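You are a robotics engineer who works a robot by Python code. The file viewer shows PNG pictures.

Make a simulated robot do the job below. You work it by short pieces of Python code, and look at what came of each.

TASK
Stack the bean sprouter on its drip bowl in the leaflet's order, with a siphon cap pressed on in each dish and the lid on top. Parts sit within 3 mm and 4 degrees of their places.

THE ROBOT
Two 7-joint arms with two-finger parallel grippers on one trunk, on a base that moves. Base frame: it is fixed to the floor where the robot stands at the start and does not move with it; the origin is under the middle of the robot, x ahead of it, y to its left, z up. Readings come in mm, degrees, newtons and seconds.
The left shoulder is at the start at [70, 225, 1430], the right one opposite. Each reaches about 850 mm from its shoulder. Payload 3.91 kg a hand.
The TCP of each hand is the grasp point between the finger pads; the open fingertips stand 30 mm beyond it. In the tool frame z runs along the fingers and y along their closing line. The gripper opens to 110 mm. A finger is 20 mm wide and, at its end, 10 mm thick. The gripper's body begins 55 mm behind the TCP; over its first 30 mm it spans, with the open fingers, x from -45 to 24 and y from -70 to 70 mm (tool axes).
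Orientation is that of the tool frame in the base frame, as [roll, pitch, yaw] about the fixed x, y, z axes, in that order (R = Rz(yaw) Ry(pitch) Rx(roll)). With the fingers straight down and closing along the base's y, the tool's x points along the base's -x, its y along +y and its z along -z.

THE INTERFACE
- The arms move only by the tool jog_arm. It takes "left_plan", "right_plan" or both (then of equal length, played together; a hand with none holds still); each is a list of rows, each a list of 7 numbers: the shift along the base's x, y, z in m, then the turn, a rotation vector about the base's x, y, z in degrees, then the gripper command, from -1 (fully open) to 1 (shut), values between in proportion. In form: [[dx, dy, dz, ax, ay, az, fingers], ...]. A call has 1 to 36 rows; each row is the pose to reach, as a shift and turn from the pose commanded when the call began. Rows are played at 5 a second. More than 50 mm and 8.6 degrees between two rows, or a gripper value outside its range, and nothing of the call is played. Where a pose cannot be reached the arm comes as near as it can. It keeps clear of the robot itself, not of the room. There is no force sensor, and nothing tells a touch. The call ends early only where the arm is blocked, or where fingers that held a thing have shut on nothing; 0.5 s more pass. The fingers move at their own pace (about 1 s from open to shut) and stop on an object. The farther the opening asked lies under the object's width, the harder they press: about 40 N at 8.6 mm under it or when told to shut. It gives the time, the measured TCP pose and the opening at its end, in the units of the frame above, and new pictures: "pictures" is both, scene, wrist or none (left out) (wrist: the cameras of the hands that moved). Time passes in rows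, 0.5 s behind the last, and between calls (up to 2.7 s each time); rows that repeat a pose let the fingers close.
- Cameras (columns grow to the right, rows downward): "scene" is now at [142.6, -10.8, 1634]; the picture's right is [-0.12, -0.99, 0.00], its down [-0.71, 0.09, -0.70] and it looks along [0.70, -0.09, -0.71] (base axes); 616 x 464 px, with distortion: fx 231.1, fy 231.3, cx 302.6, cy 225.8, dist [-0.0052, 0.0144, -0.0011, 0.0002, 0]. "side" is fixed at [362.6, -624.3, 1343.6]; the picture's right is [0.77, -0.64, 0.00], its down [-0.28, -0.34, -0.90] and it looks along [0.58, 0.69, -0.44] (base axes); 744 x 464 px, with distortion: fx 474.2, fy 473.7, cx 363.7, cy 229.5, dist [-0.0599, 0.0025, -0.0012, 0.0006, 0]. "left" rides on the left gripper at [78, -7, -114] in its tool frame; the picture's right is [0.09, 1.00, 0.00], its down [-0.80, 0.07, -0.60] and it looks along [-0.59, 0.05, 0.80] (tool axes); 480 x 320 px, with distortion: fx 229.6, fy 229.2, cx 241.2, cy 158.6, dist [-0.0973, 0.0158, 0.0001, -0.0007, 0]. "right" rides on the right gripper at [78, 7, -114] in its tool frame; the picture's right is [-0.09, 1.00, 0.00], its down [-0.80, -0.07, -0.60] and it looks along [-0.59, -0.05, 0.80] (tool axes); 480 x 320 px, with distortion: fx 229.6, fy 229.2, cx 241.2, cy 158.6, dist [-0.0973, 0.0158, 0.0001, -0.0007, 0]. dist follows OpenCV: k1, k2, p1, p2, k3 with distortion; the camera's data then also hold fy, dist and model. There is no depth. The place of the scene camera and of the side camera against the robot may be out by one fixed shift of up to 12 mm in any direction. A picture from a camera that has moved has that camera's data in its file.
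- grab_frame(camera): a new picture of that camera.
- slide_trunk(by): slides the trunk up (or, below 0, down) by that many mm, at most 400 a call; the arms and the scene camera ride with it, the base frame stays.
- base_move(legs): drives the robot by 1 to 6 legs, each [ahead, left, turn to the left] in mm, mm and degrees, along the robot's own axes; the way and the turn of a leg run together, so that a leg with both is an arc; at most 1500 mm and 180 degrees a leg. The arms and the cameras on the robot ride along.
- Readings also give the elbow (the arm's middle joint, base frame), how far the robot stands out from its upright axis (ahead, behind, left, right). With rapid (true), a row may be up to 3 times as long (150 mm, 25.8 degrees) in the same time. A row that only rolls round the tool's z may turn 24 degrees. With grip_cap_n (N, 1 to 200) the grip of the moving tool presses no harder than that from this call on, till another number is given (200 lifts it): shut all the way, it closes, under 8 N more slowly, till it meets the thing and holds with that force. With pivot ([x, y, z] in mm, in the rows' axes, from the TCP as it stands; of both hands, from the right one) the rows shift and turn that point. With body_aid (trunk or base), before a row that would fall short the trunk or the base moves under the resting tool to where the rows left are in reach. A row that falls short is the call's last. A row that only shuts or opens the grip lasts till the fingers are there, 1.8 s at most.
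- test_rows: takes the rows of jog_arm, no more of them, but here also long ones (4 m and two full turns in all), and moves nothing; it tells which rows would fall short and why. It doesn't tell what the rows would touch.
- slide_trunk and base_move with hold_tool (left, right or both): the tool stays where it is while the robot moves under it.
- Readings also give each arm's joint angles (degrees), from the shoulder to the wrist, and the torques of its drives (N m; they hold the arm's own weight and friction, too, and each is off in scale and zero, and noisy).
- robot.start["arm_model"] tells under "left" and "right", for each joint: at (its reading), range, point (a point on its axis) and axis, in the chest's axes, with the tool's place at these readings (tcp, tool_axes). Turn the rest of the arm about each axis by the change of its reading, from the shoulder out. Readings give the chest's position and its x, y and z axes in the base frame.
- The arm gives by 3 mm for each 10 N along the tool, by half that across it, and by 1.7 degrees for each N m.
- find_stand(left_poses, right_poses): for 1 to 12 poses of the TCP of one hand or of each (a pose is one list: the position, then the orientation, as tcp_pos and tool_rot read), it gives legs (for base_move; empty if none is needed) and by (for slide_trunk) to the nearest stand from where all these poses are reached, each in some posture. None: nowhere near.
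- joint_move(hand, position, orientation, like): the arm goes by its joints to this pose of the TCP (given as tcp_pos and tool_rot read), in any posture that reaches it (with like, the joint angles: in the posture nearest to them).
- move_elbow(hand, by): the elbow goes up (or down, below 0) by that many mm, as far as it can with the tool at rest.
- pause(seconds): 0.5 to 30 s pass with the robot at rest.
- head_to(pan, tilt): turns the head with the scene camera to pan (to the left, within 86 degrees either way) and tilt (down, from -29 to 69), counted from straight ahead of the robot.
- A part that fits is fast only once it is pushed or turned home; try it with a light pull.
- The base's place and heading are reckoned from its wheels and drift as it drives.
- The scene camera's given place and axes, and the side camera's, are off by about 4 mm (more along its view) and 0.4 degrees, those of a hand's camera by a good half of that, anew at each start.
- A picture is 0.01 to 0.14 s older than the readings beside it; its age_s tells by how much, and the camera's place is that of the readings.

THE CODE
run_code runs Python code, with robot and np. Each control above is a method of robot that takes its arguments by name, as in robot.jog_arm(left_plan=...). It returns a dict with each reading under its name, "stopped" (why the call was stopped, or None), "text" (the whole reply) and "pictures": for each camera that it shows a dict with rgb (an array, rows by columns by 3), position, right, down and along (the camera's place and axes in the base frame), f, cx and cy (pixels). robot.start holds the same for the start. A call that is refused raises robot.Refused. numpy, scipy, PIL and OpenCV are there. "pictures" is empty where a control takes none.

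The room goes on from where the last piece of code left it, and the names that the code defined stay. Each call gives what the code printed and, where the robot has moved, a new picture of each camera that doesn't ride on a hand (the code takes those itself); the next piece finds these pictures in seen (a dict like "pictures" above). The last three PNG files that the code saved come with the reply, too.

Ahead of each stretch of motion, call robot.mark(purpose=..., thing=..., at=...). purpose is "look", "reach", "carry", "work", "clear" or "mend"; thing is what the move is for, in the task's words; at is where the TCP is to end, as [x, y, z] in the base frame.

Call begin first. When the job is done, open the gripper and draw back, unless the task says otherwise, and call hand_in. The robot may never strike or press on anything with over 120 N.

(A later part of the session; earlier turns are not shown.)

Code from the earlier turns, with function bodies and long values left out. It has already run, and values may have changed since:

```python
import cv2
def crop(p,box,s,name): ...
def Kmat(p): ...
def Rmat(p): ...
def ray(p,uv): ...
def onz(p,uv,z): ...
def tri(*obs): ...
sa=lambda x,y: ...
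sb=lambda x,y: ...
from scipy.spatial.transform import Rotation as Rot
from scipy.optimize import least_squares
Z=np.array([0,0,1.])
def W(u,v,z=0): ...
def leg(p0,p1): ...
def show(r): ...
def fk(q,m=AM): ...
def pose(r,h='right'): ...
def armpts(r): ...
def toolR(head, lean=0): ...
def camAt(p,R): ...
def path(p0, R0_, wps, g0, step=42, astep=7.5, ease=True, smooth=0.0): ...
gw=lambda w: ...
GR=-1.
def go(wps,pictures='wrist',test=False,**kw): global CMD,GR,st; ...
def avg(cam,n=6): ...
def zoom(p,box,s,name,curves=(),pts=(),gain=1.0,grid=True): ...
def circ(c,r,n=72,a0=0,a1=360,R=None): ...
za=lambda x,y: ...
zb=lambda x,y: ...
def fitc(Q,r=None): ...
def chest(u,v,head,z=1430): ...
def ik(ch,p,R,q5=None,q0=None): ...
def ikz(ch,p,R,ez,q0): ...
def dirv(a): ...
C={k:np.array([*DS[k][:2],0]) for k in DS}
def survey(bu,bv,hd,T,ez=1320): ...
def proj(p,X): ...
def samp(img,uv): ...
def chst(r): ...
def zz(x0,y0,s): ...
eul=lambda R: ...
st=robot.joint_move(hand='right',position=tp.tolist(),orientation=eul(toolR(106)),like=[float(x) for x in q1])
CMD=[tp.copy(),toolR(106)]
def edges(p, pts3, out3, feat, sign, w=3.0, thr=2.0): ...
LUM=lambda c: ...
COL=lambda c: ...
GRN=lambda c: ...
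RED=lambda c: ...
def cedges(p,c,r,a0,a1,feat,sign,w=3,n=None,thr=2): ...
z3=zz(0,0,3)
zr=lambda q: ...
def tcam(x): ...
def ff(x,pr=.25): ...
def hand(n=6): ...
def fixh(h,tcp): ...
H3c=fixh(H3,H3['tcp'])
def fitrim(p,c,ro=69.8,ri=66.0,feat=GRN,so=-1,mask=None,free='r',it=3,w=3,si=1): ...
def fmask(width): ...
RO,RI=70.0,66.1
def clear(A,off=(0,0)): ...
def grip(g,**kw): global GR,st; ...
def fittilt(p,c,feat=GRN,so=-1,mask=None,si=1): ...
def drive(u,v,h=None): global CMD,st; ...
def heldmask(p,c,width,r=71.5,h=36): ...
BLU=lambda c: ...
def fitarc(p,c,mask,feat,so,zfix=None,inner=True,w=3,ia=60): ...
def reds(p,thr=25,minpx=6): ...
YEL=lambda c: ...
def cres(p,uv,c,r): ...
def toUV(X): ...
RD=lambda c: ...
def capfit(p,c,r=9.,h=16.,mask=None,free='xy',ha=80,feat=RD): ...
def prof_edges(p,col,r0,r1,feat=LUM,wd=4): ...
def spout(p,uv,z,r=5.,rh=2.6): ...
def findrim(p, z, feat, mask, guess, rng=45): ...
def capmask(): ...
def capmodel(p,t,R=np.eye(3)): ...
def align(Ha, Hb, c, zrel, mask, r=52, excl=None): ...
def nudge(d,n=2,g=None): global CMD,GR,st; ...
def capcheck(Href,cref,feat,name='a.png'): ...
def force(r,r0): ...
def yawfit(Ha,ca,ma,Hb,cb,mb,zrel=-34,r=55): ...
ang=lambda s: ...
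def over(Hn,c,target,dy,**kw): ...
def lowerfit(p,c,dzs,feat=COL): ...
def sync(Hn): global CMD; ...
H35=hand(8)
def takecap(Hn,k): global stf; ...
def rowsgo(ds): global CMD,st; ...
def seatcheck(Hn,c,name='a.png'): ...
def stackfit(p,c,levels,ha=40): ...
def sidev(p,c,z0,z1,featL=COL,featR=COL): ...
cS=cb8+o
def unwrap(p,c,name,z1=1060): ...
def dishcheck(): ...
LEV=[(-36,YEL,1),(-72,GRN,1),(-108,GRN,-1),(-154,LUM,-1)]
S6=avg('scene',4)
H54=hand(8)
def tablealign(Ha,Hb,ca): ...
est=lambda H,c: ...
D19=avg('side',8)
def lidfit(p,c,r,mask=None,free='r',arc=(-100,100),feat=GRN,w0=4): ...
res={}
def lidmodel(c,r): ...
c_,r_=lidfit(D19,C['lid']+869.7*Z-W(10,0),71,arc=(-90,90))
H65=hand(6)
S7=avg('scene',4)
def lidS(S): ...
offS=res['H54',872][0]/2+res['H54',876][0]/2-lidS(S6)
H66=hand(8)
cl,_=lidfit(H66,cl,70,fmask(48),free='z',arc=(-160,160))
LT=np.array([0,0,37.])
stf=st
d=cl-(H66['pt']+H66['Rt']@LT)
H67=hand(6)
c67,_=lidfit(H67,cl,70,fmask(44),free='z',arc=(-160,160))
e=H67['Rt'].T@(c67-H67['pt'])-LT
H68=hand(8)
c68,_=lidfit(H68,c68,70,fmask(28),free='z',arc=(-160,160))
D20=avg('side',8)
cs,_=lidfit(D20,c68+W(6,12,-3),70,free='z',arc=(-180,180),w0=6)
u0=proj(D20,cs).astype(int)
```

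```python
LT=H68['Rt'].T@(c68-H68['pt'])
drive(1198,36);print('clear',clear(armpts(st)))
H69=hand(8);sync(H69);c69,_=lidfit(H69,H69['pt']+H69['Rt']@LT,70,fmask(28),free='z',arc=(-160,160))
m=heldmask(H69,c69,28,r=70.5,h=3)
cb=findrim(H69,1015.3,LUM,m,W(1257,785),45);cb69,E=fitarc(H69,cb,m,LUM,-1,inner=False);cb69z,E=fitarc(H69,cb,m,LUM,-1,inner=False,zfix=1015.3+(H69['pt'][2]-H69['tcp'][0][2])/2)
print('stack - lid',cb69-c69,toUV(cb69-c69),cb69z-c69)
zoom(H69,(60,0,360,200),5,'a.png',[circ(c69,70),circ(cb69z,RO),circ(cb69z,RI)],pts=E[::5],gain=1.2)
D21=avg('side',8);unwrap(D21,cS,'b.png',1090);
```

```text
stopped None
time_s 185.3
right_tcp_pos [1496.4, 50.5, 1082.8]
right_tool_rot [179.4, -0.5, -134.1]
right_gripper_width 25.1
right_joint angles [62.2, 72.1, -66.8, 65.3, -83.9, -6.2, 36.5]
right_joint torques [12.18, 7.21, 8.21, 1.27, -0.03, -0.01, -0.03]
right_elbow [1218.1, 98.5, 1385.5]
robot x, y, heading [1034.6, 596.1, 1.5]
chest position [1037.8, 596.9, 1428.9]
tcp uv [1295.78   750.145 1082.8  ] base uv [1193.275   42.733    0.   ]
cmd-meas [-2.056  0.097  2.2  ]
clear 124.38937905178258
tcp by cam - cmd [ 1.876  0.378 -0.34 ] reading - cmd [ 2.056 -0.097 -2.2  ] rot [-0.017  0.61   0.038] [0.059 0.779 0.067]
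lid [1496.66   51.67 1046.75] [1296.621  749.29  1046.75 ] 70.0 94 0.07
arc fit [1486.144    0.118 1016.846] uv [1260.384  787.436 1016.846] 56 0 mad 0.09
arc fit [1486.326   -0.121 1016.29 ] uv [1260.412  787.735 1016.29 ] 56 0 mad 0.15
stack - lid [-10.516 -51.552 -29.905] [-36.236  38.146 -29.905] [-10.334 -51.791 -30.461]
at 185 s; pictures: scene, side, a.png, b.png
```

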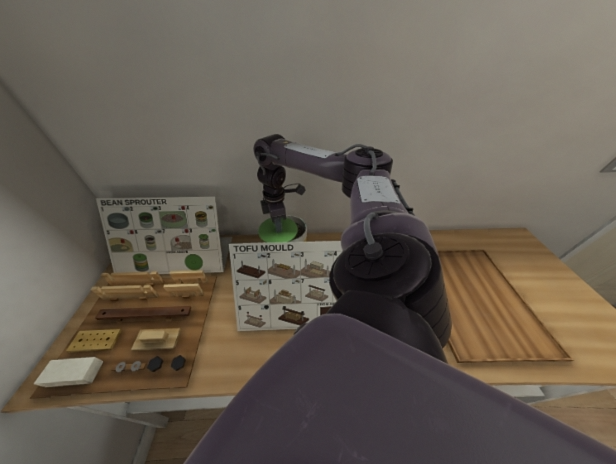

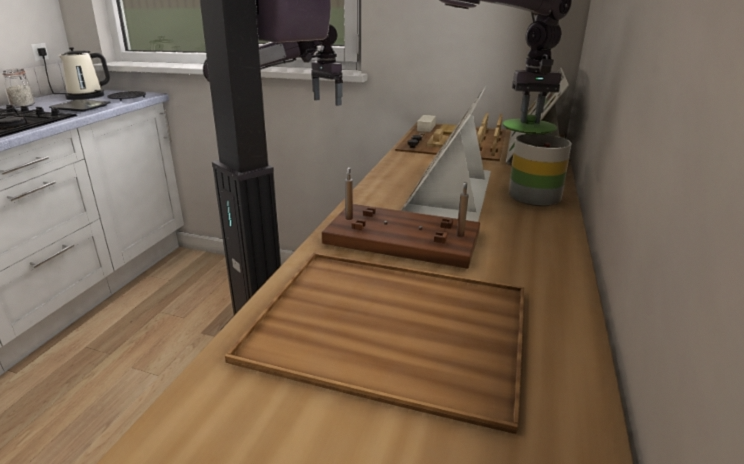

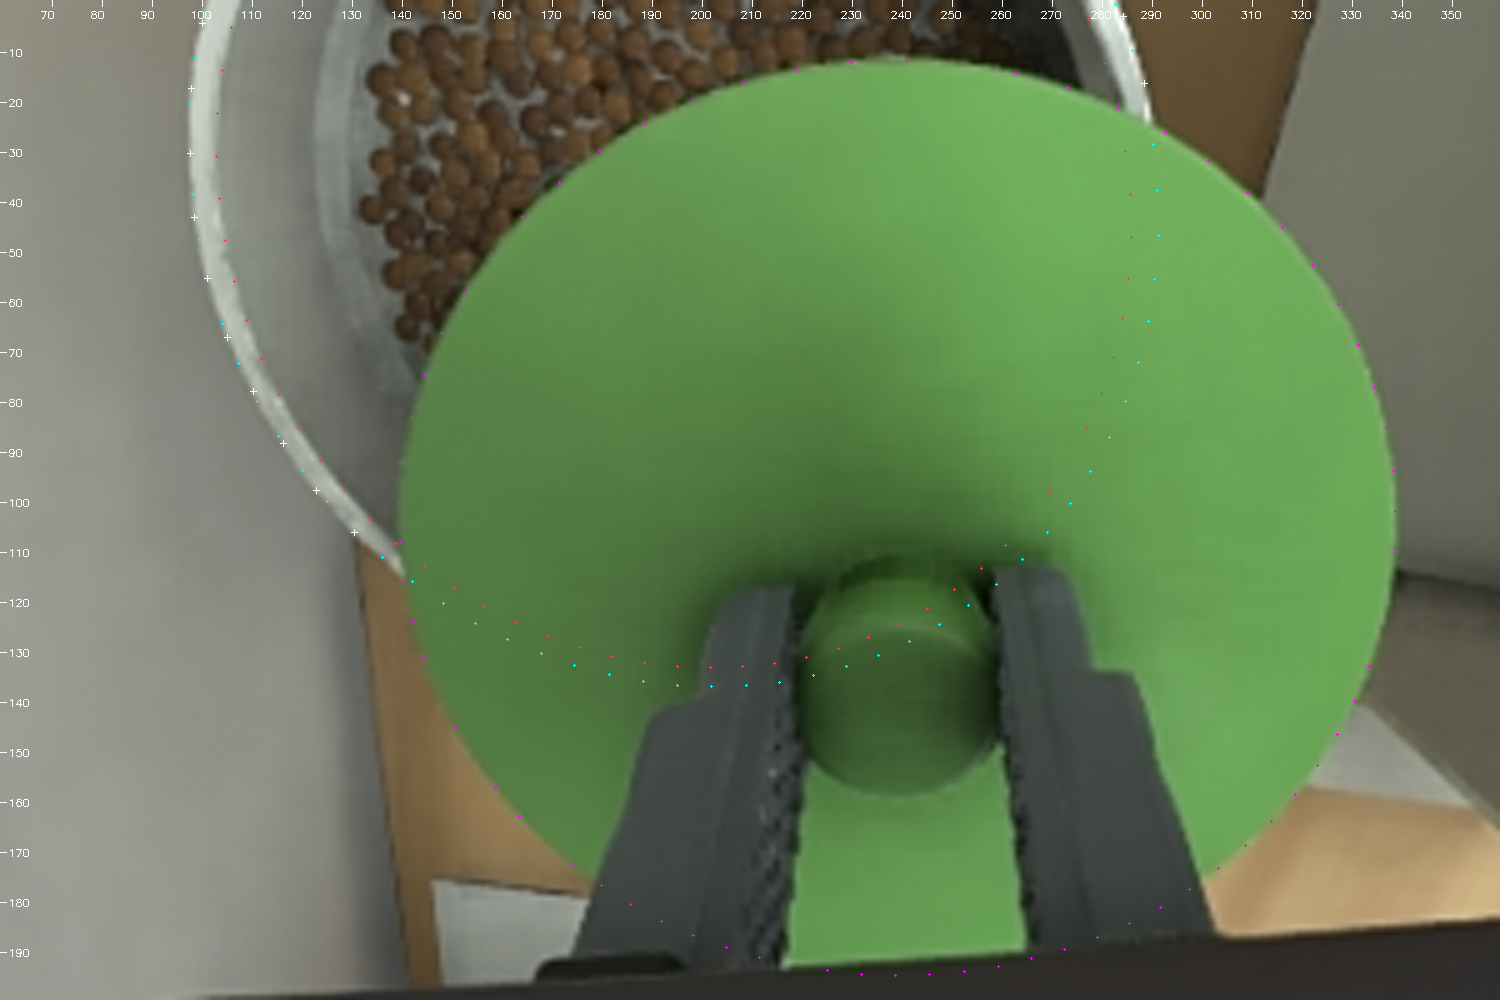

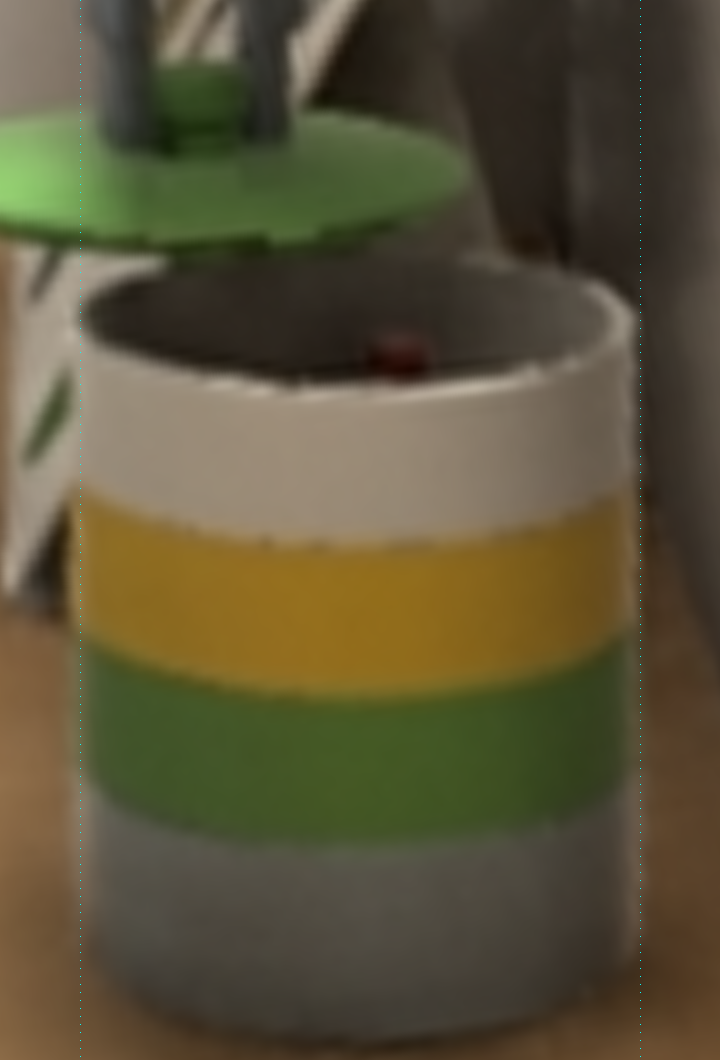

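```python
tgt=(cb69+cb69z)/2+[.25,-.7,0]
over(H69,c69,tgt+12.5*Z,0,step=16);show(st)
def lidcheck():
    Hn=hand(10);c,_=lidfit(Hn,Hn['pt']+Hn['Rt']@LT,70,fmask(28),free='z',arc=(-140,140))
    e=(tgt+(H69['tcp'][0]-H69['pt'])/2)-(c+(Hn['tcp'][0]-Hn['pt'])/2);print('to target by readings',e)
    cc=np.r_[c[:2],tgt[2]]
    try: stackfit(Hn,cc,[(-154,LUM,-1)],16)
    except Exception as ex: print(ex)
    zoom(Hn,(160,0,320,60),9,'a.png',[circ(c,70,200),circ(cc-154*Z,70,200),circ(cc-72*Z,70,200)],gain=1.3);return Hn,c,e
H70,c70,e=lidcheck()
D22=avg('side',10);unwrap(D22,cS,'b.png',1090);
```

```text
stopped None
time_s 187.5
right_tcp_pos [1485.3, -2.3, 1066.0]
right_tool_rot [179.4, -0.4, -134.1]
right_gripper_width 25.1
right_joint angles [61.9, 70.6, -67.9, 52.8, -81.3, -4.7, 25.5]
right_joint torques [12.16, 7.88, 6.88, 0.81, -0.21, -0.15, 0.0]
right_elbow [1221.6, 101.4, 1382.0]
robot x, y, heading [1034.6, 596.1, 1.5]
chest position [1037.4, 596.4, 1428.9]
tcp uv [1258.387  789.04  1066.   ] base uv [1193.275   42.733    0.   ]
tcp by cam - cmd [-0.601  0.574  1.004] reading - cmd [-0.835 -0.666 -0.047] rot [-0.005  0.629 -0.073] [0.13  0.709 0.015]
lid [1485.946   -0.277 1029.108] [1260.007  787.667 1029.108] 70.0 86 0.05
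to target by readings [  0.746  -0.042 -12.945]
   edge -154 [1.832 0.289] uv [1.707 0.726] 60 0.21
at 188 s; pictures: scene, side, a.png, b.png
```

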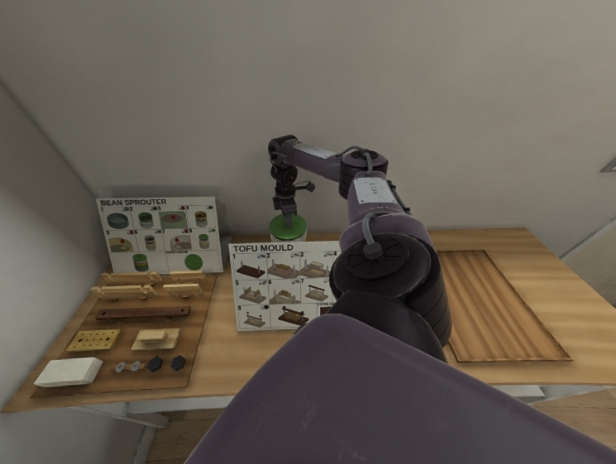

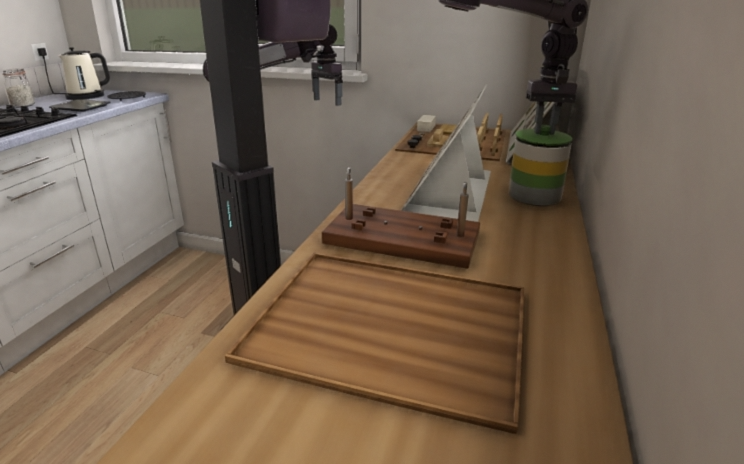

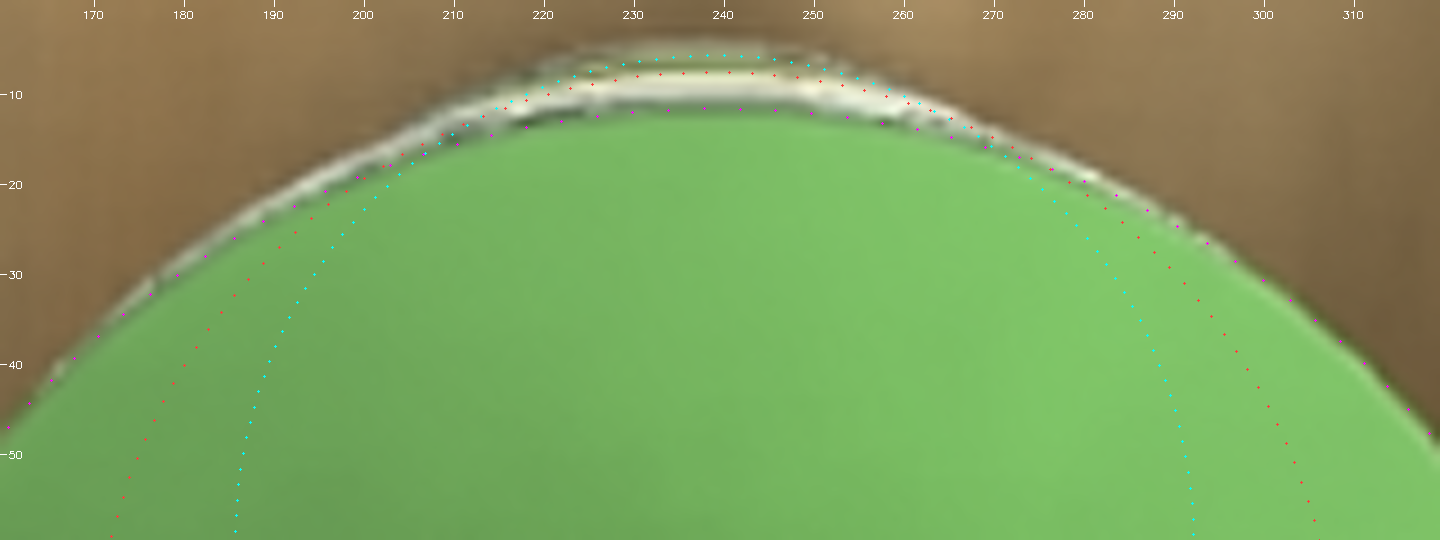

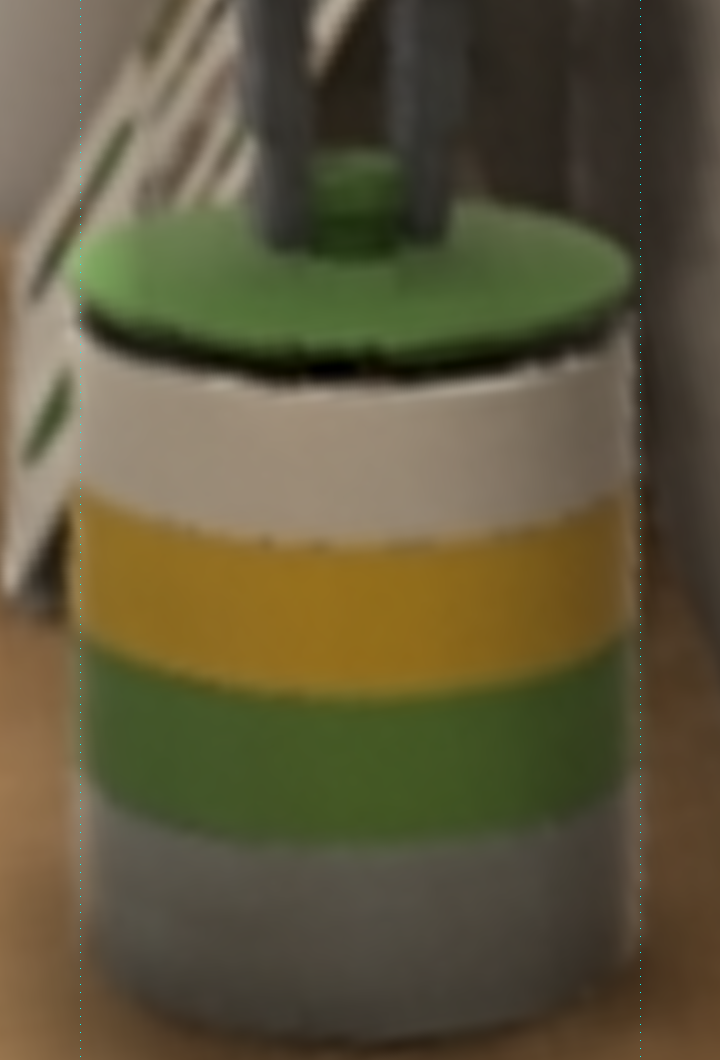

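```python
def sliver(Hn,c,zr):
    cc=np.r_[c[:2],zr]
    for w in(2.5,2,1.5):
        d=Hn['position']-cc;ac=np.degrees(np.arctan2(d[1],d[0]));B=lambda x:x[...,2]
        e=np.vstack([cedges(Hn,cc,RO,ac+s*22,ac+s*40,B,-1,w,n=30,thr=5) for s in(-1,1)])
        f=least_squares(lambda x:cres(Hn,e,cc+[*x,0],RO),np.zeros(2),loss='cauchy',f_scale=.3);cc=cc+[*f.x,0]
    print('white - lid',(cc-c)[:2],toUV(cc-c)[:2],len(e),np.median(np.abs(f.fun)).round(2))
    zoom(Hn,(150,0,330,70),8,'a.png',[circ(c,70,200),circ(cc,70,200)],pts=e[::4],gain=1.3);return cc
cc=sliver(H70,c70,tgt[2])
```

```text
white - lid [-0.436 -1.358] [-1.09   0.921] 60 0.1
at 188 s; pictures: a.png
```

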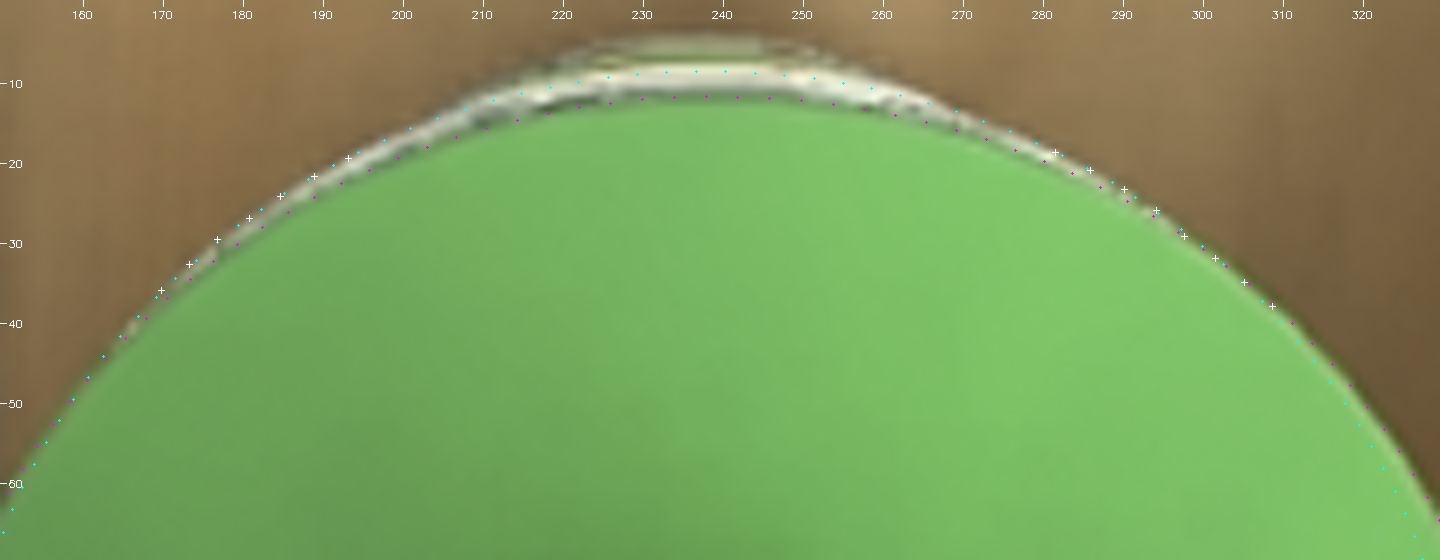

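```python
stf=st
rowsgo([[0,-1.0,-2],[0,-1.5,-4.5],[0,-1.5,-7.5],[0,-1.5,-10],[0,-1.5,-12]])
H71,c71,e=lidcheck()
try: sliver(H71,c71,c71[2]-3)
except Exception as ex: print(ex)
D23=avg('side',10);unwrap(D23,cS,'b.png',1090);
```

```text
F [ 0.784 -0.67   4.064] w 25.1
tcp by cam - cmd [-1.106 -0.378  3.485] reading - cmd [-0.835  0.234  1.153] rot [-0.084  0.578 -0.068] [-0.219  0.492 -0.084]
lid [1485.505   -2.805 1019.58 ] [1258.294  789.577 1019.58 ] 70.0 86 0.04
to target by readings [ 0.935  1.56  -2.776]
   edge -154 [ 1.027 -0.268] uv [0.729 0.771] 60 0.06
white - lid [-0.075  0.052] [-0.036 -0.084] 60 0.15
at 189 s; pictures: scene, side, a.png, b.png
```

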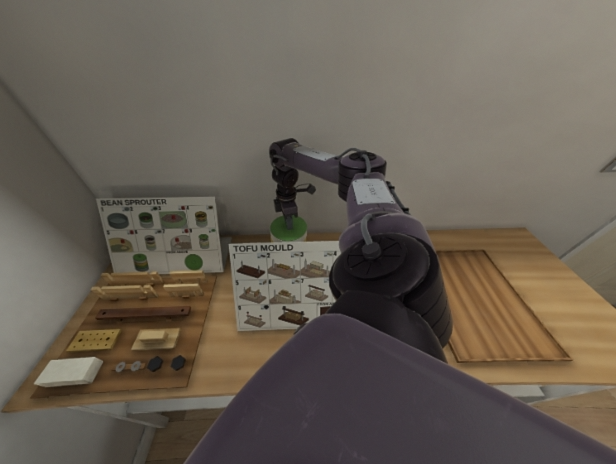

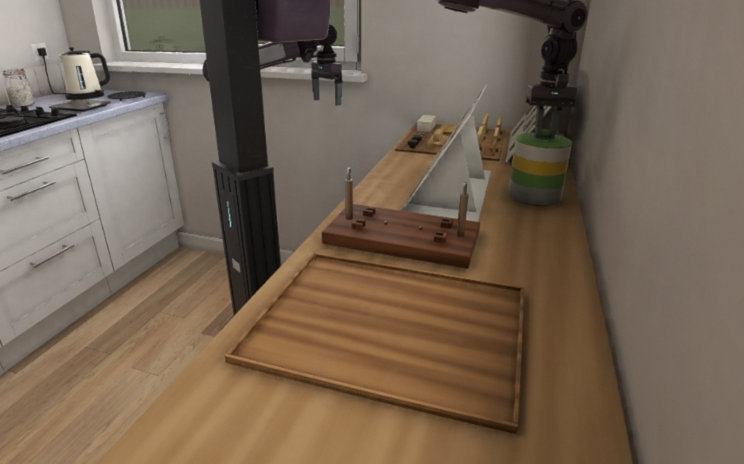

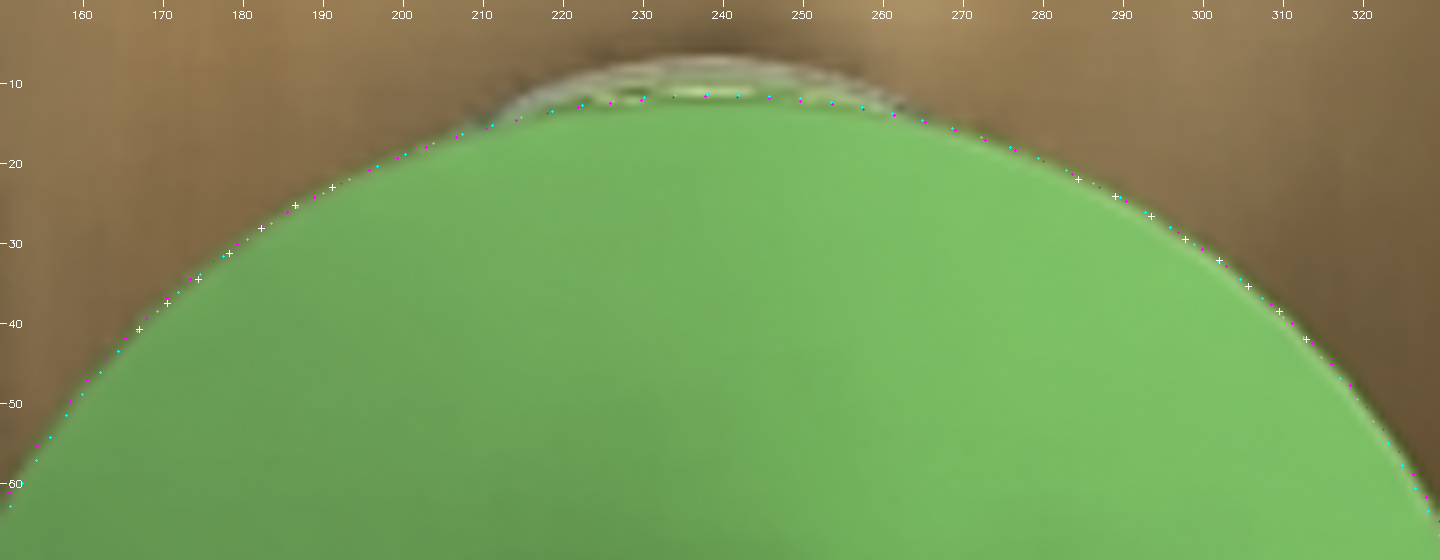

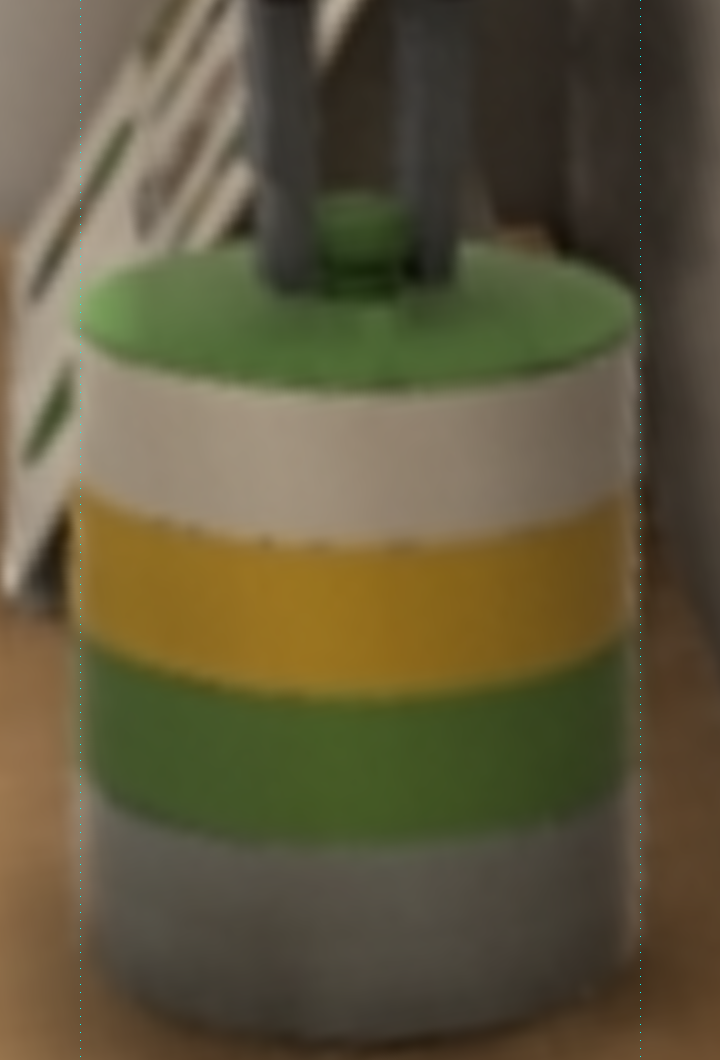

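```python
import inspect
show(st)
print(CMD[0], toUV(CMD[0]), GR)
print(st['text'][:1500])
S=avg('side',10)
unwrap(S,cS,'b.png',1090)
from PIL import Image
Image.fromarray(np.clip(S['rgb'],0,255).astype(np.uint8)).save('a.png')
H=hand(8)
Image.fromarray(np.clip(H['rgb'],0,255).astype(np.uint8)).resize((960,640)).save('c.png')
```

```text
stopped None
time_s 189.0
right_tcp_pos [1485.3, -2.9, 1055.2]
right_tool_rot [179.8, -0.5, -134.2]
right_gripper_width 25.1
right_joint angles [60.8, 70.0, -68.2, 51.6, -79.7, -4.2, 24.7]
right_joint torques [11.27, 6.61, 5.43, 0.35, -0.49, -0.03, -0.01]
right_elbow [1226.5, 104.3, 1377.9]
robot x, y, heading [1034.6, 596.1, 1.5]
chest position [1037.1, 596.7, 1428.4]
tcp uv [1258.069  789.548 1055.2  ] base uv [1193.275   42.733    0.   ]
[1486.135   -3.134 1054.047] [1258.653  790.19  1054.047] 1.0
time_s: 189.0
left_tcp_pos: [1318.8, 718.3, 1053.6]
left_tool_rot: [180.0, 0.0, -178.9]
left_gripper_width: 109.8
left_joint angles: [-22.0, 10.8, -25.2, 133.2, -0.3, -108.7, 27.5]
left_joint torques: [2.59, -0.98, -0.24, 7.77, -0.01, 0.01, 0.06]
left_elbow: [1002.0, 870.8, 1151.6]
right_tcp_pos: [1485.3, -2.9, 1055.2]
right_tool_rot: [179.8, -0.5, -134.2]
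right_gripper_width: 25.1
right_joint angles: [60.8, 70.0, -68.2, 51.6, -79.7, -4.2, 24.7]
right_joint torques: [11.27, 6.61, 5.43, 0.35, -0.49, -0.03, -0.01]
right_elbow: [1226.5, 104.3, 1377.9]
right joints allow a turn about the tool's z of: [150.0, -200.0]
trunk travel left (down, up): [-924.0, 16.0]
robot x, y, heading: [1034.6, 596.1, 1.5]
stands out: [495.0, 265.0, 339.0, 686.0]
chest position: [1037.1, 596.7, 1428.4]
chest axes: [[0.9998, 0.0211, -0.0023], [-0.0211, 0.9998, 0.0018], [0.0023, -0.0017, 1.0]]
head pan, tilt: [-62.0, 43.9]
tcp by cam - cmd [-1.106 -0.378  3.485] reading - cmd [-0.835  0.234  1.153] rot [-0.084  0.578 -0.068] [-0.219  0.492 -0.084]
at 189 s; pictures: b.png, a.png, c.png
```

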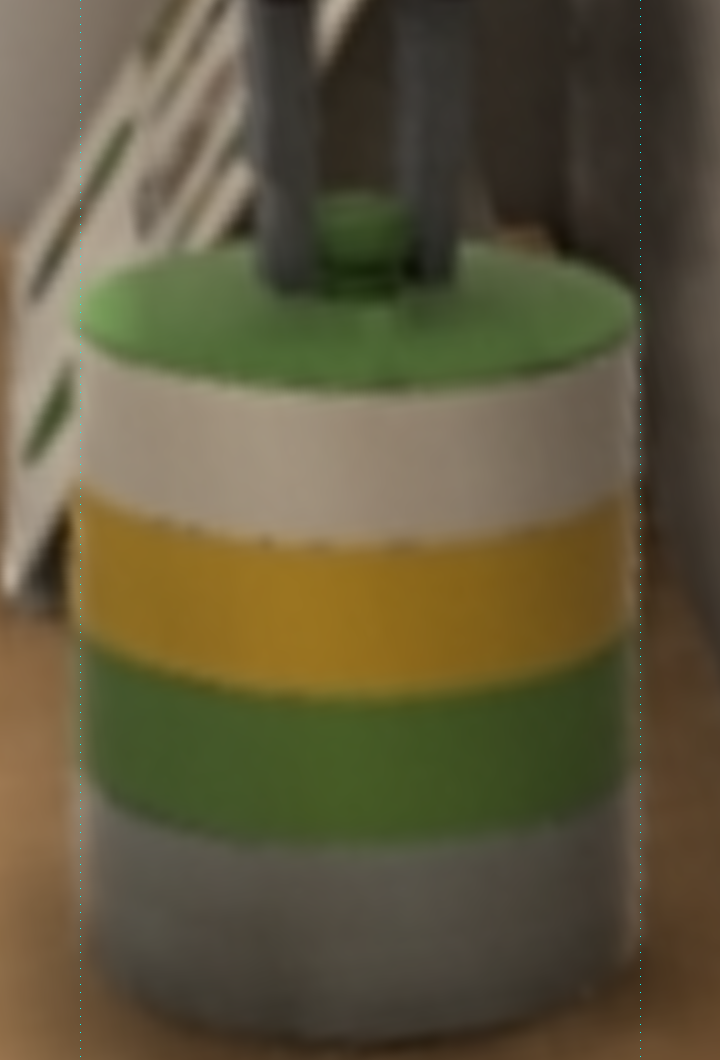

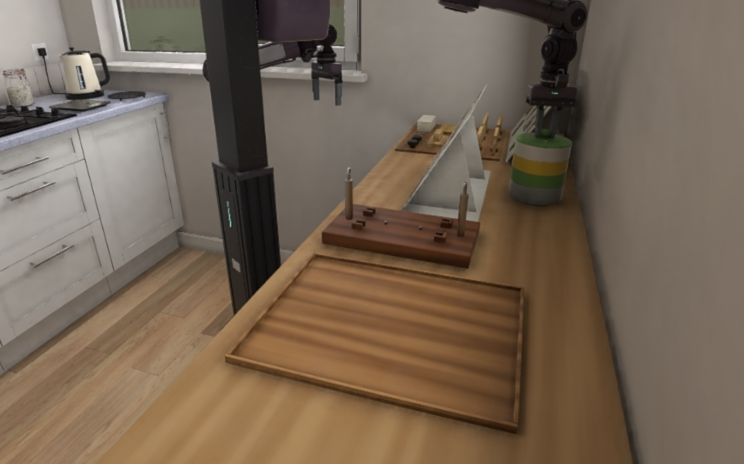

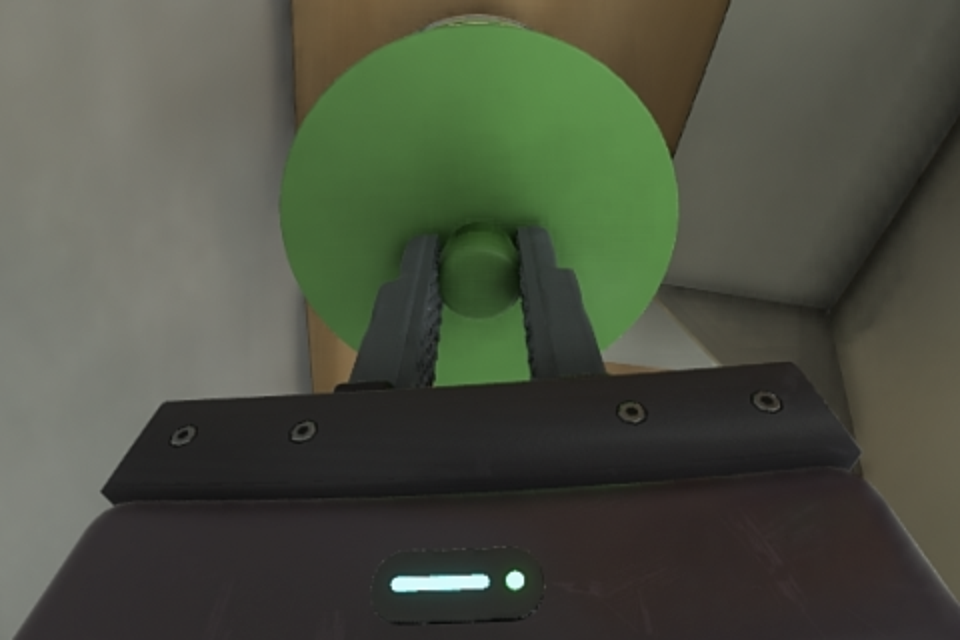

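```python
print(force(st,stf))
robot.mark(purpose='work',thing='lid',at=[float(x) for x in CMD[0]+[0,0,-3.5]])
rowsgo([[0,0,-2],[0,0,-3.5]])
show(st)
H=hand(8); c,_=lidfit(H,c71,70,fmask(25),free='z',arc=(-140,140))
print(c71)
_=unwrap(avg('side',10),cS,'b.png',1090)
```

```text
[ 0.784 -0.67   4.064]
F [-0.267 -0.756 14.897] w 25.1
stopped None
time_s 189.6
right_tcp_pos [1485.3, -2.9, 1055.2]
right_tool_rot [179.8, -0.5, -134.2]
right_gripper_width 25.1
right_joint angles [60.9, 69.5, -68.2, 50.7, -79.7, -4.3, 24.2]
right_joint torques [6.97, 5.25, 3.46, 0.35, -0.17, 0.13, 0.0]
right_elbow [1223.3, 101.8, 1375.1]
robot x, y, heading [1034.6, 596.1, 1.5]
chest position [1037.1, 597.5, 1429.0]
tcp uv [1258.069  789.548 1055.2  ] base uv [1193.275   42.733    0.   ]
tcp by cam - cmd [-1.088 -0.298  6.885] reading - cmd [-0.835  0.234  4.653] rot [-0.091  0.572 -0.074] [-0.219  0.492 -0.084]
lid [1485.525   -2.738 1019.498] [1258.346  789.53  1019.498] 70.0 88 0.04
[1485.505   -2.805 1019.58 ]
at 190 s; pictures: scene, side, b.png
```

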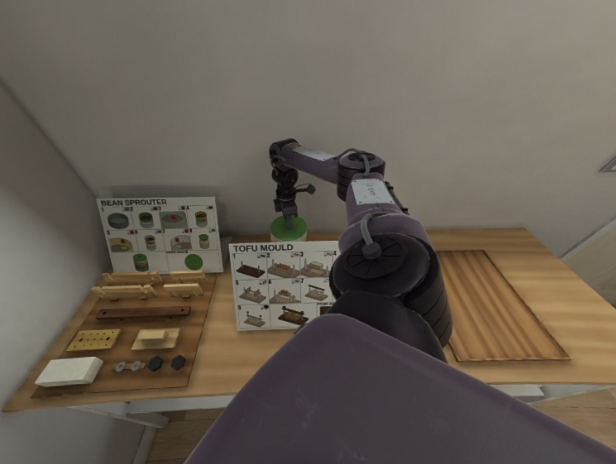

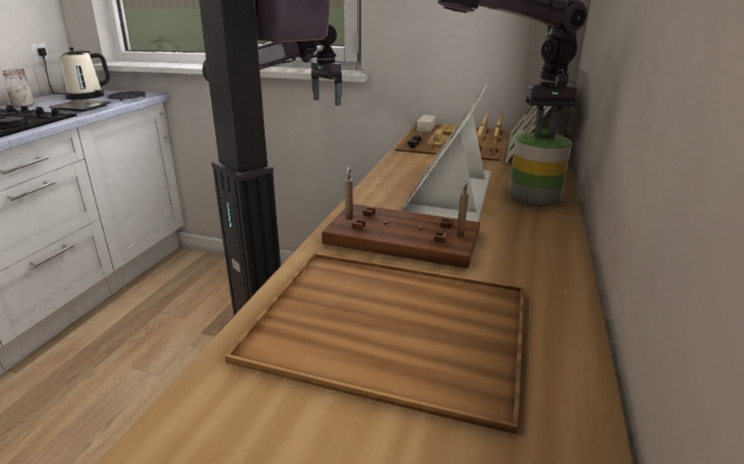

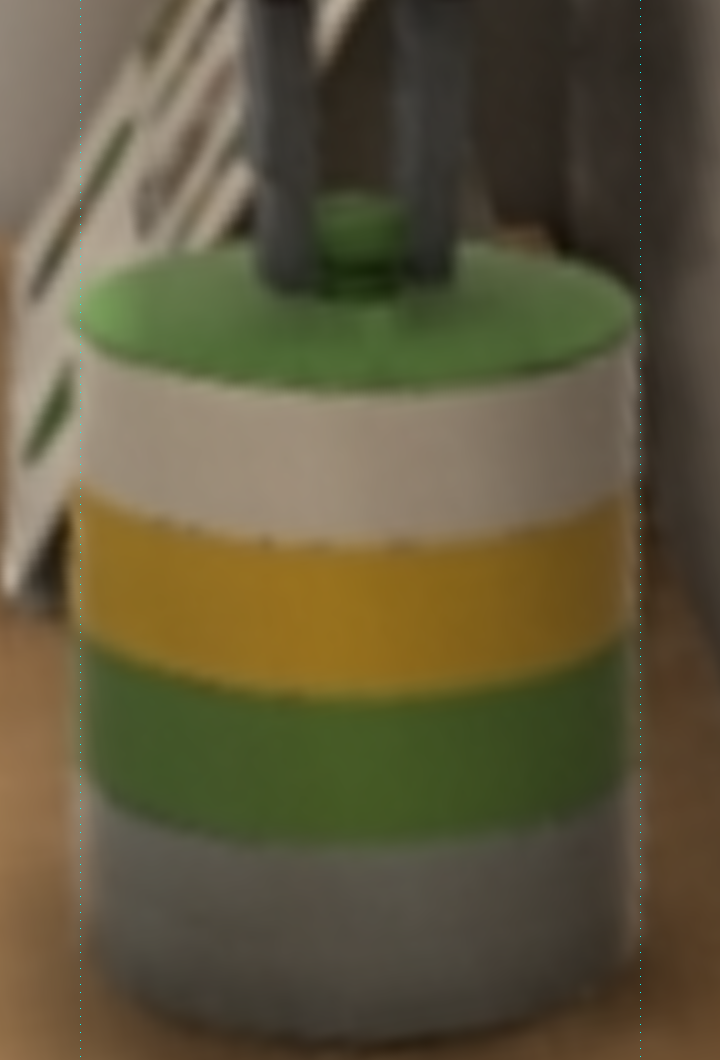

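```python
R=CMD[1]
print(Rot.from_matrix(R).as_euler('xyz',degrees=True))
for end,h,ln in [((1130,765,1095),46,0),((1110,760,1100),46,0),((1110,760,1110),46,0),((1100,750,1095),46,0),((1140,770,1110),46,0)]:
    print(end,h,ln)
    go([(W(1258,789,1086),R,gw(50)),(W(*end),toolR(h,ln),gw(90))],test=True)
clear(armpts(st))
```

```text
[-180.       0.    -134.117]
(1130, 765, 1095) 46 0
6 every row is in reach
(1110, 760, 1100) 46 0
7 every row is in reach
(1110, 760, 1110) 46 0
7 every row is in reach
(1100, 750, 1095) 46 0
7 every row is in reach
(1140, 770, 1110) 46 0
6 every row is in reach
at 190 s; pictures: scene, side
```

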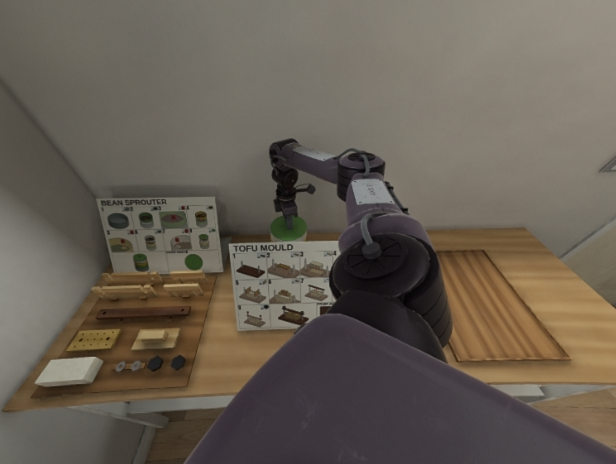

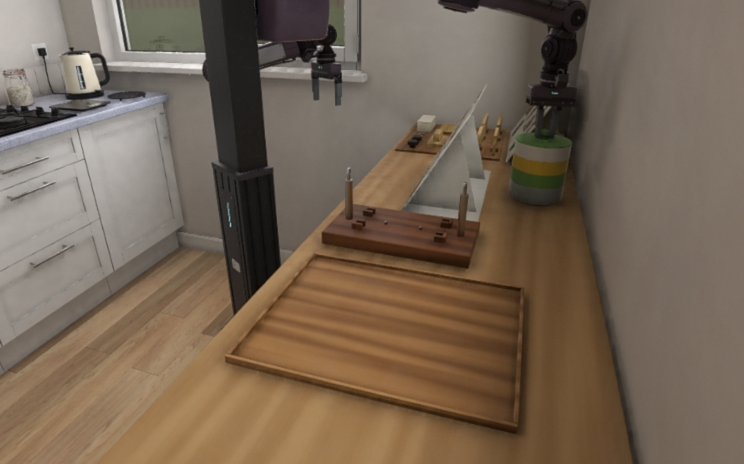

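```python
END=W(1110,765,1105)
robot.mark(purpose='clear',thing='lid',at=[float(x) for x in END])
rowsgo([[0,0,5]])
grip(gw(50))
H=hand(8); c,_=lidfit(H,c71,70,fmask(50),free='z',arc=(-140,140)); print(c-c71)
Image.fromarray(np.clip(H['rgb'],0,255).astype(np.uint8)).resize((960,640)).save('c.png')
```

```text
F [-1.284 -0.228  5.837] w 25.1
width 50.2 None
tcp by cam - cmd [-0.169 -0.032 -0.678] reading - cmd [-2.035 -0.466 -0.547] rot [-0.072  0.65  -0.046] [-0.081  0.635  0.015]
lid [1486.421   -2.755 1017.806] [1259.096  790.019 1017.806] 70.0 70 0.05
[ 0.915  0.05  -1.774]
at 191 s; pictures: scene, side, c.png
```

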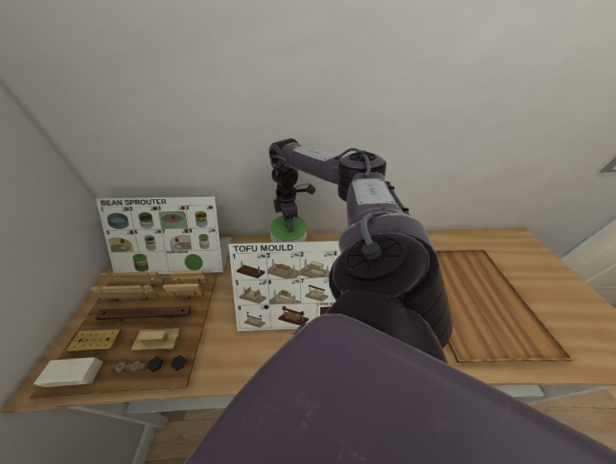

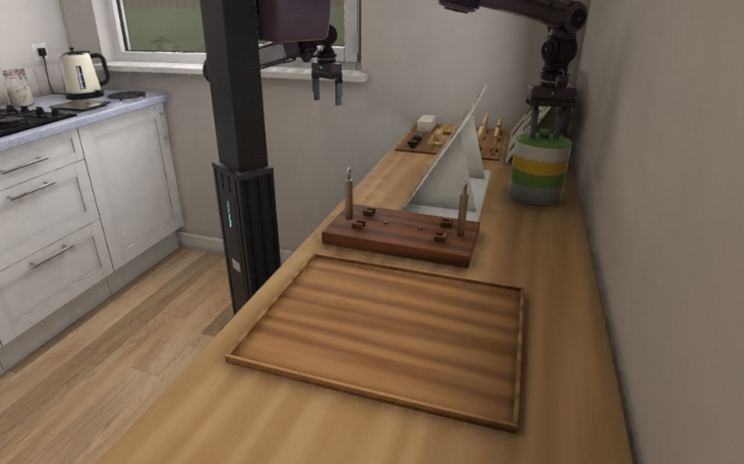

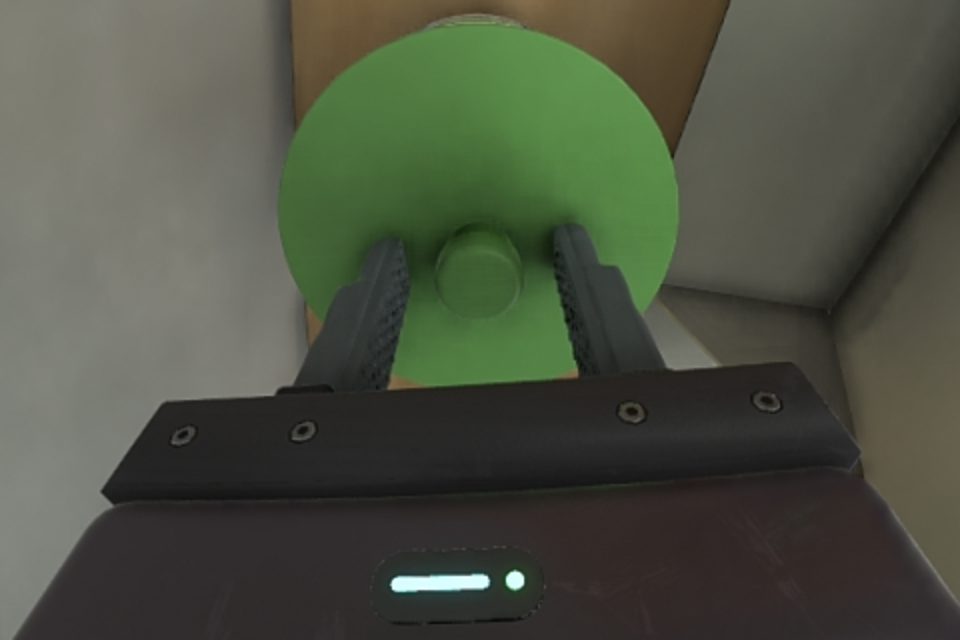

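```python
go([(W(1258,789,1088),R,gw(60)),(END,R,-1.0)],smooth=0.3)
show(st); print(clear(armpts(st)))
H=hand(10)
Image.fromarray(np.clip(H['rgb'],0,255).astype(np.uint8)).resize((960,640)).save('c.png')
_=unwrap(avg('side',12),cS,'b.png',1090)
```

```text
stopped None
time_s 192.8
right_tcp_pos [1346.0, -59.8, 1105.1]
right_tool_rot [179.5, -0.6, -134.2]
right_gripper_width 109.7
right_joint angles [51.4, 97.6, -69.8, 74.8, -74.2, 8.8, 24.7]
right_joint torques [5.8, 10.22, 7.64, -1.19, -0.23, -0.16, 0.02]
right_elbow [1105.7, 73.5, 1447.1]
robot x, y, heading [1034.6, 596.1, 1.5]
chest position [1036.4, 596.2, 1428.2]
tcp uv [1109.784  763.985 1105.1  ] base uv [1193.275   42.733    0.   ]
137.91964322800712
tcp by cam - cmd [-1.239  1.403  1.105] reading - cmd [-0.722  0.746  0.1  ] rot [-0.153  0.643 -0.16 ] [-0.082  0.777 -0.086]
at 193 s; pictures: scene, side, c.png, b.png
```

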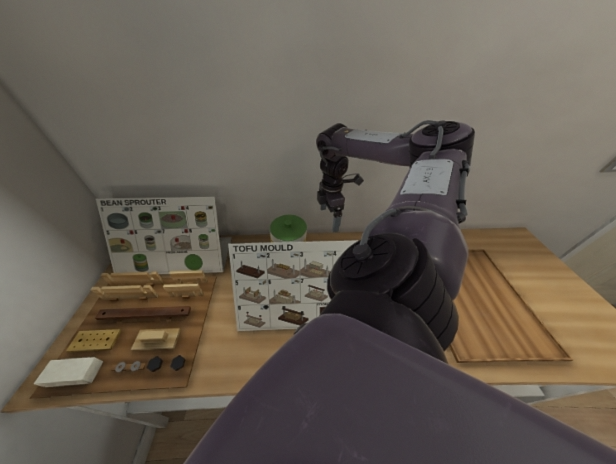

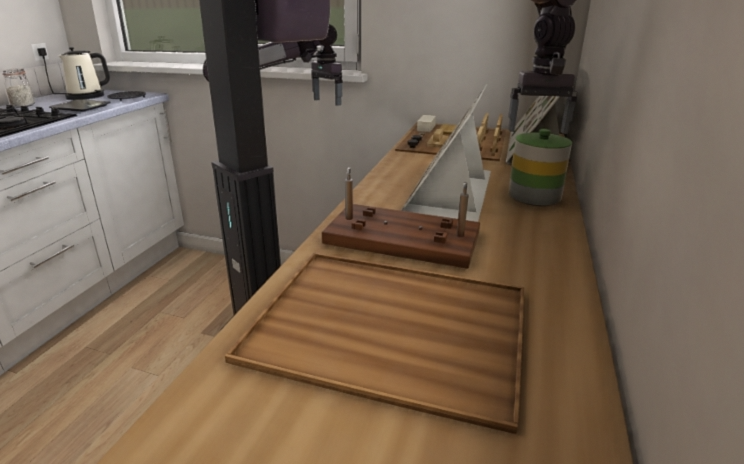

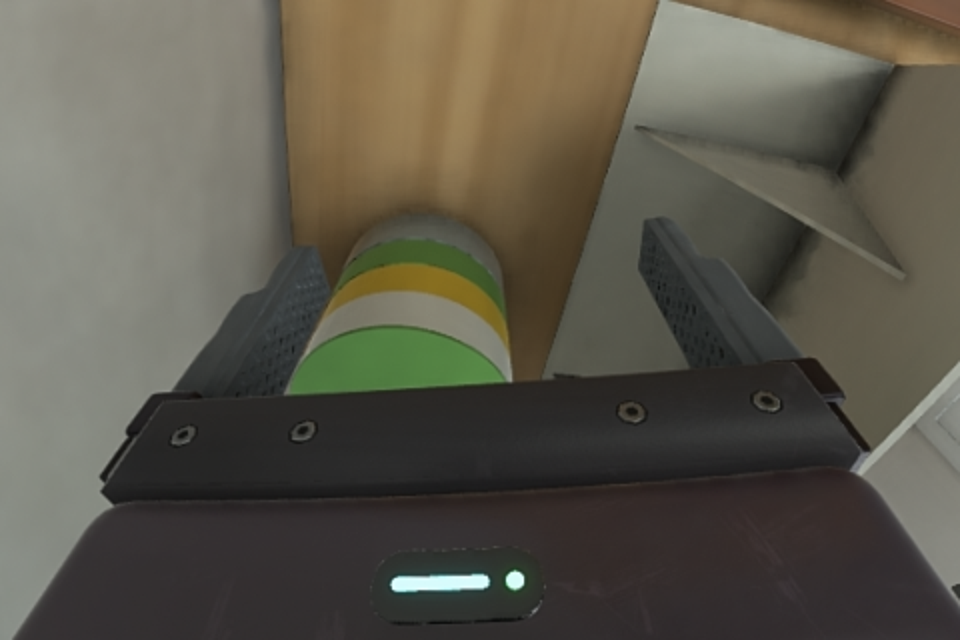

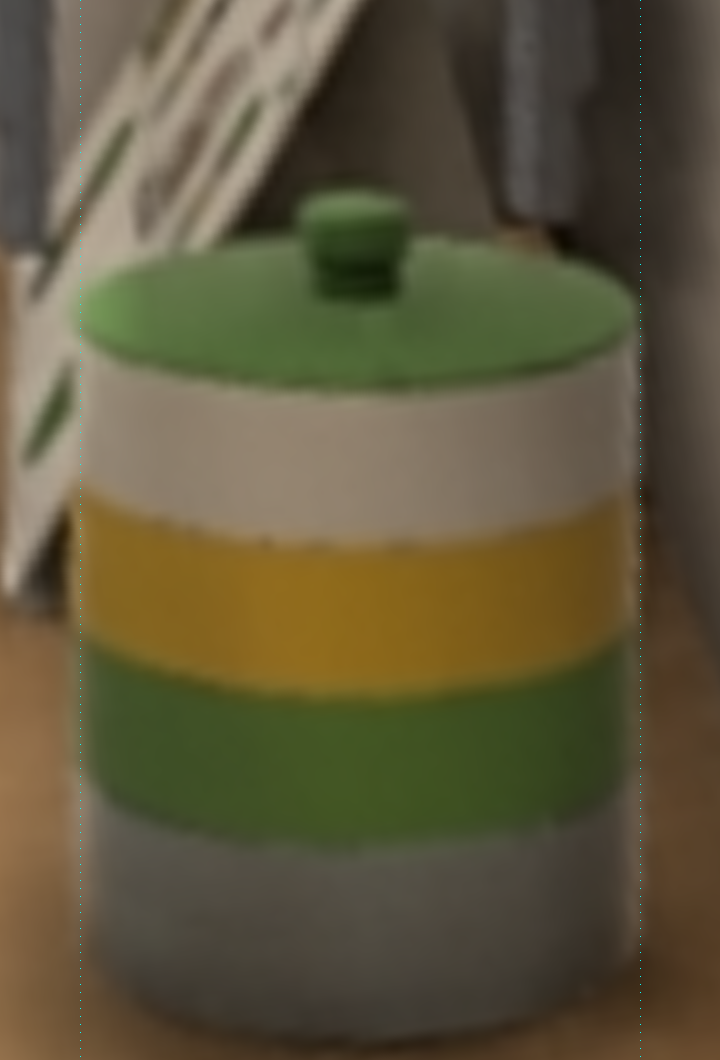

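```python
print([l[0] for l in LEV], RO)
m=lambda e:(e[:,1]<186)&(e[:,0]>150)
c,_=lidfit(H,c71,70,m,free='none',arc=(130,230))
stackfit(H,np.r_[c[:2],c[2]-3],LEV,45)
Image.fromarray(np.clip(H['rgbf'][95:205,130:275]*1.3,0,255).astype(np.uint8)).resize((1160,880),Image.BICUBIC).save('c.png')
Sc=avg('scene',16)
Image.fromarray(np.clip(Sc['rgbf'][190:280,90:235]*1.5,0,255).astype(np.uint8)).resize((1160,720),Image.BICUBIC).save('a.png')
```

```text
[-36, -72, -108, -154] 70.0
lid [1483.826   -3.125 1019.58 ] [1256.699  788.958 1019.58 ] 70.0 143 0.06
   edge -36 [1.965 0.904] uv [2.145 0.275] 60 0.03
   edge -72 [3.322 1.603] uv [3.667 0.402] 60 0.09
   edge -108 [2.801 0.443] uv [2.61  1.109] 60 0.06
   edge -154 [3.331 2.023] uv [3.897 0.05 ] 54 0.22
at 193 s; pictures: c.png, a.png
```

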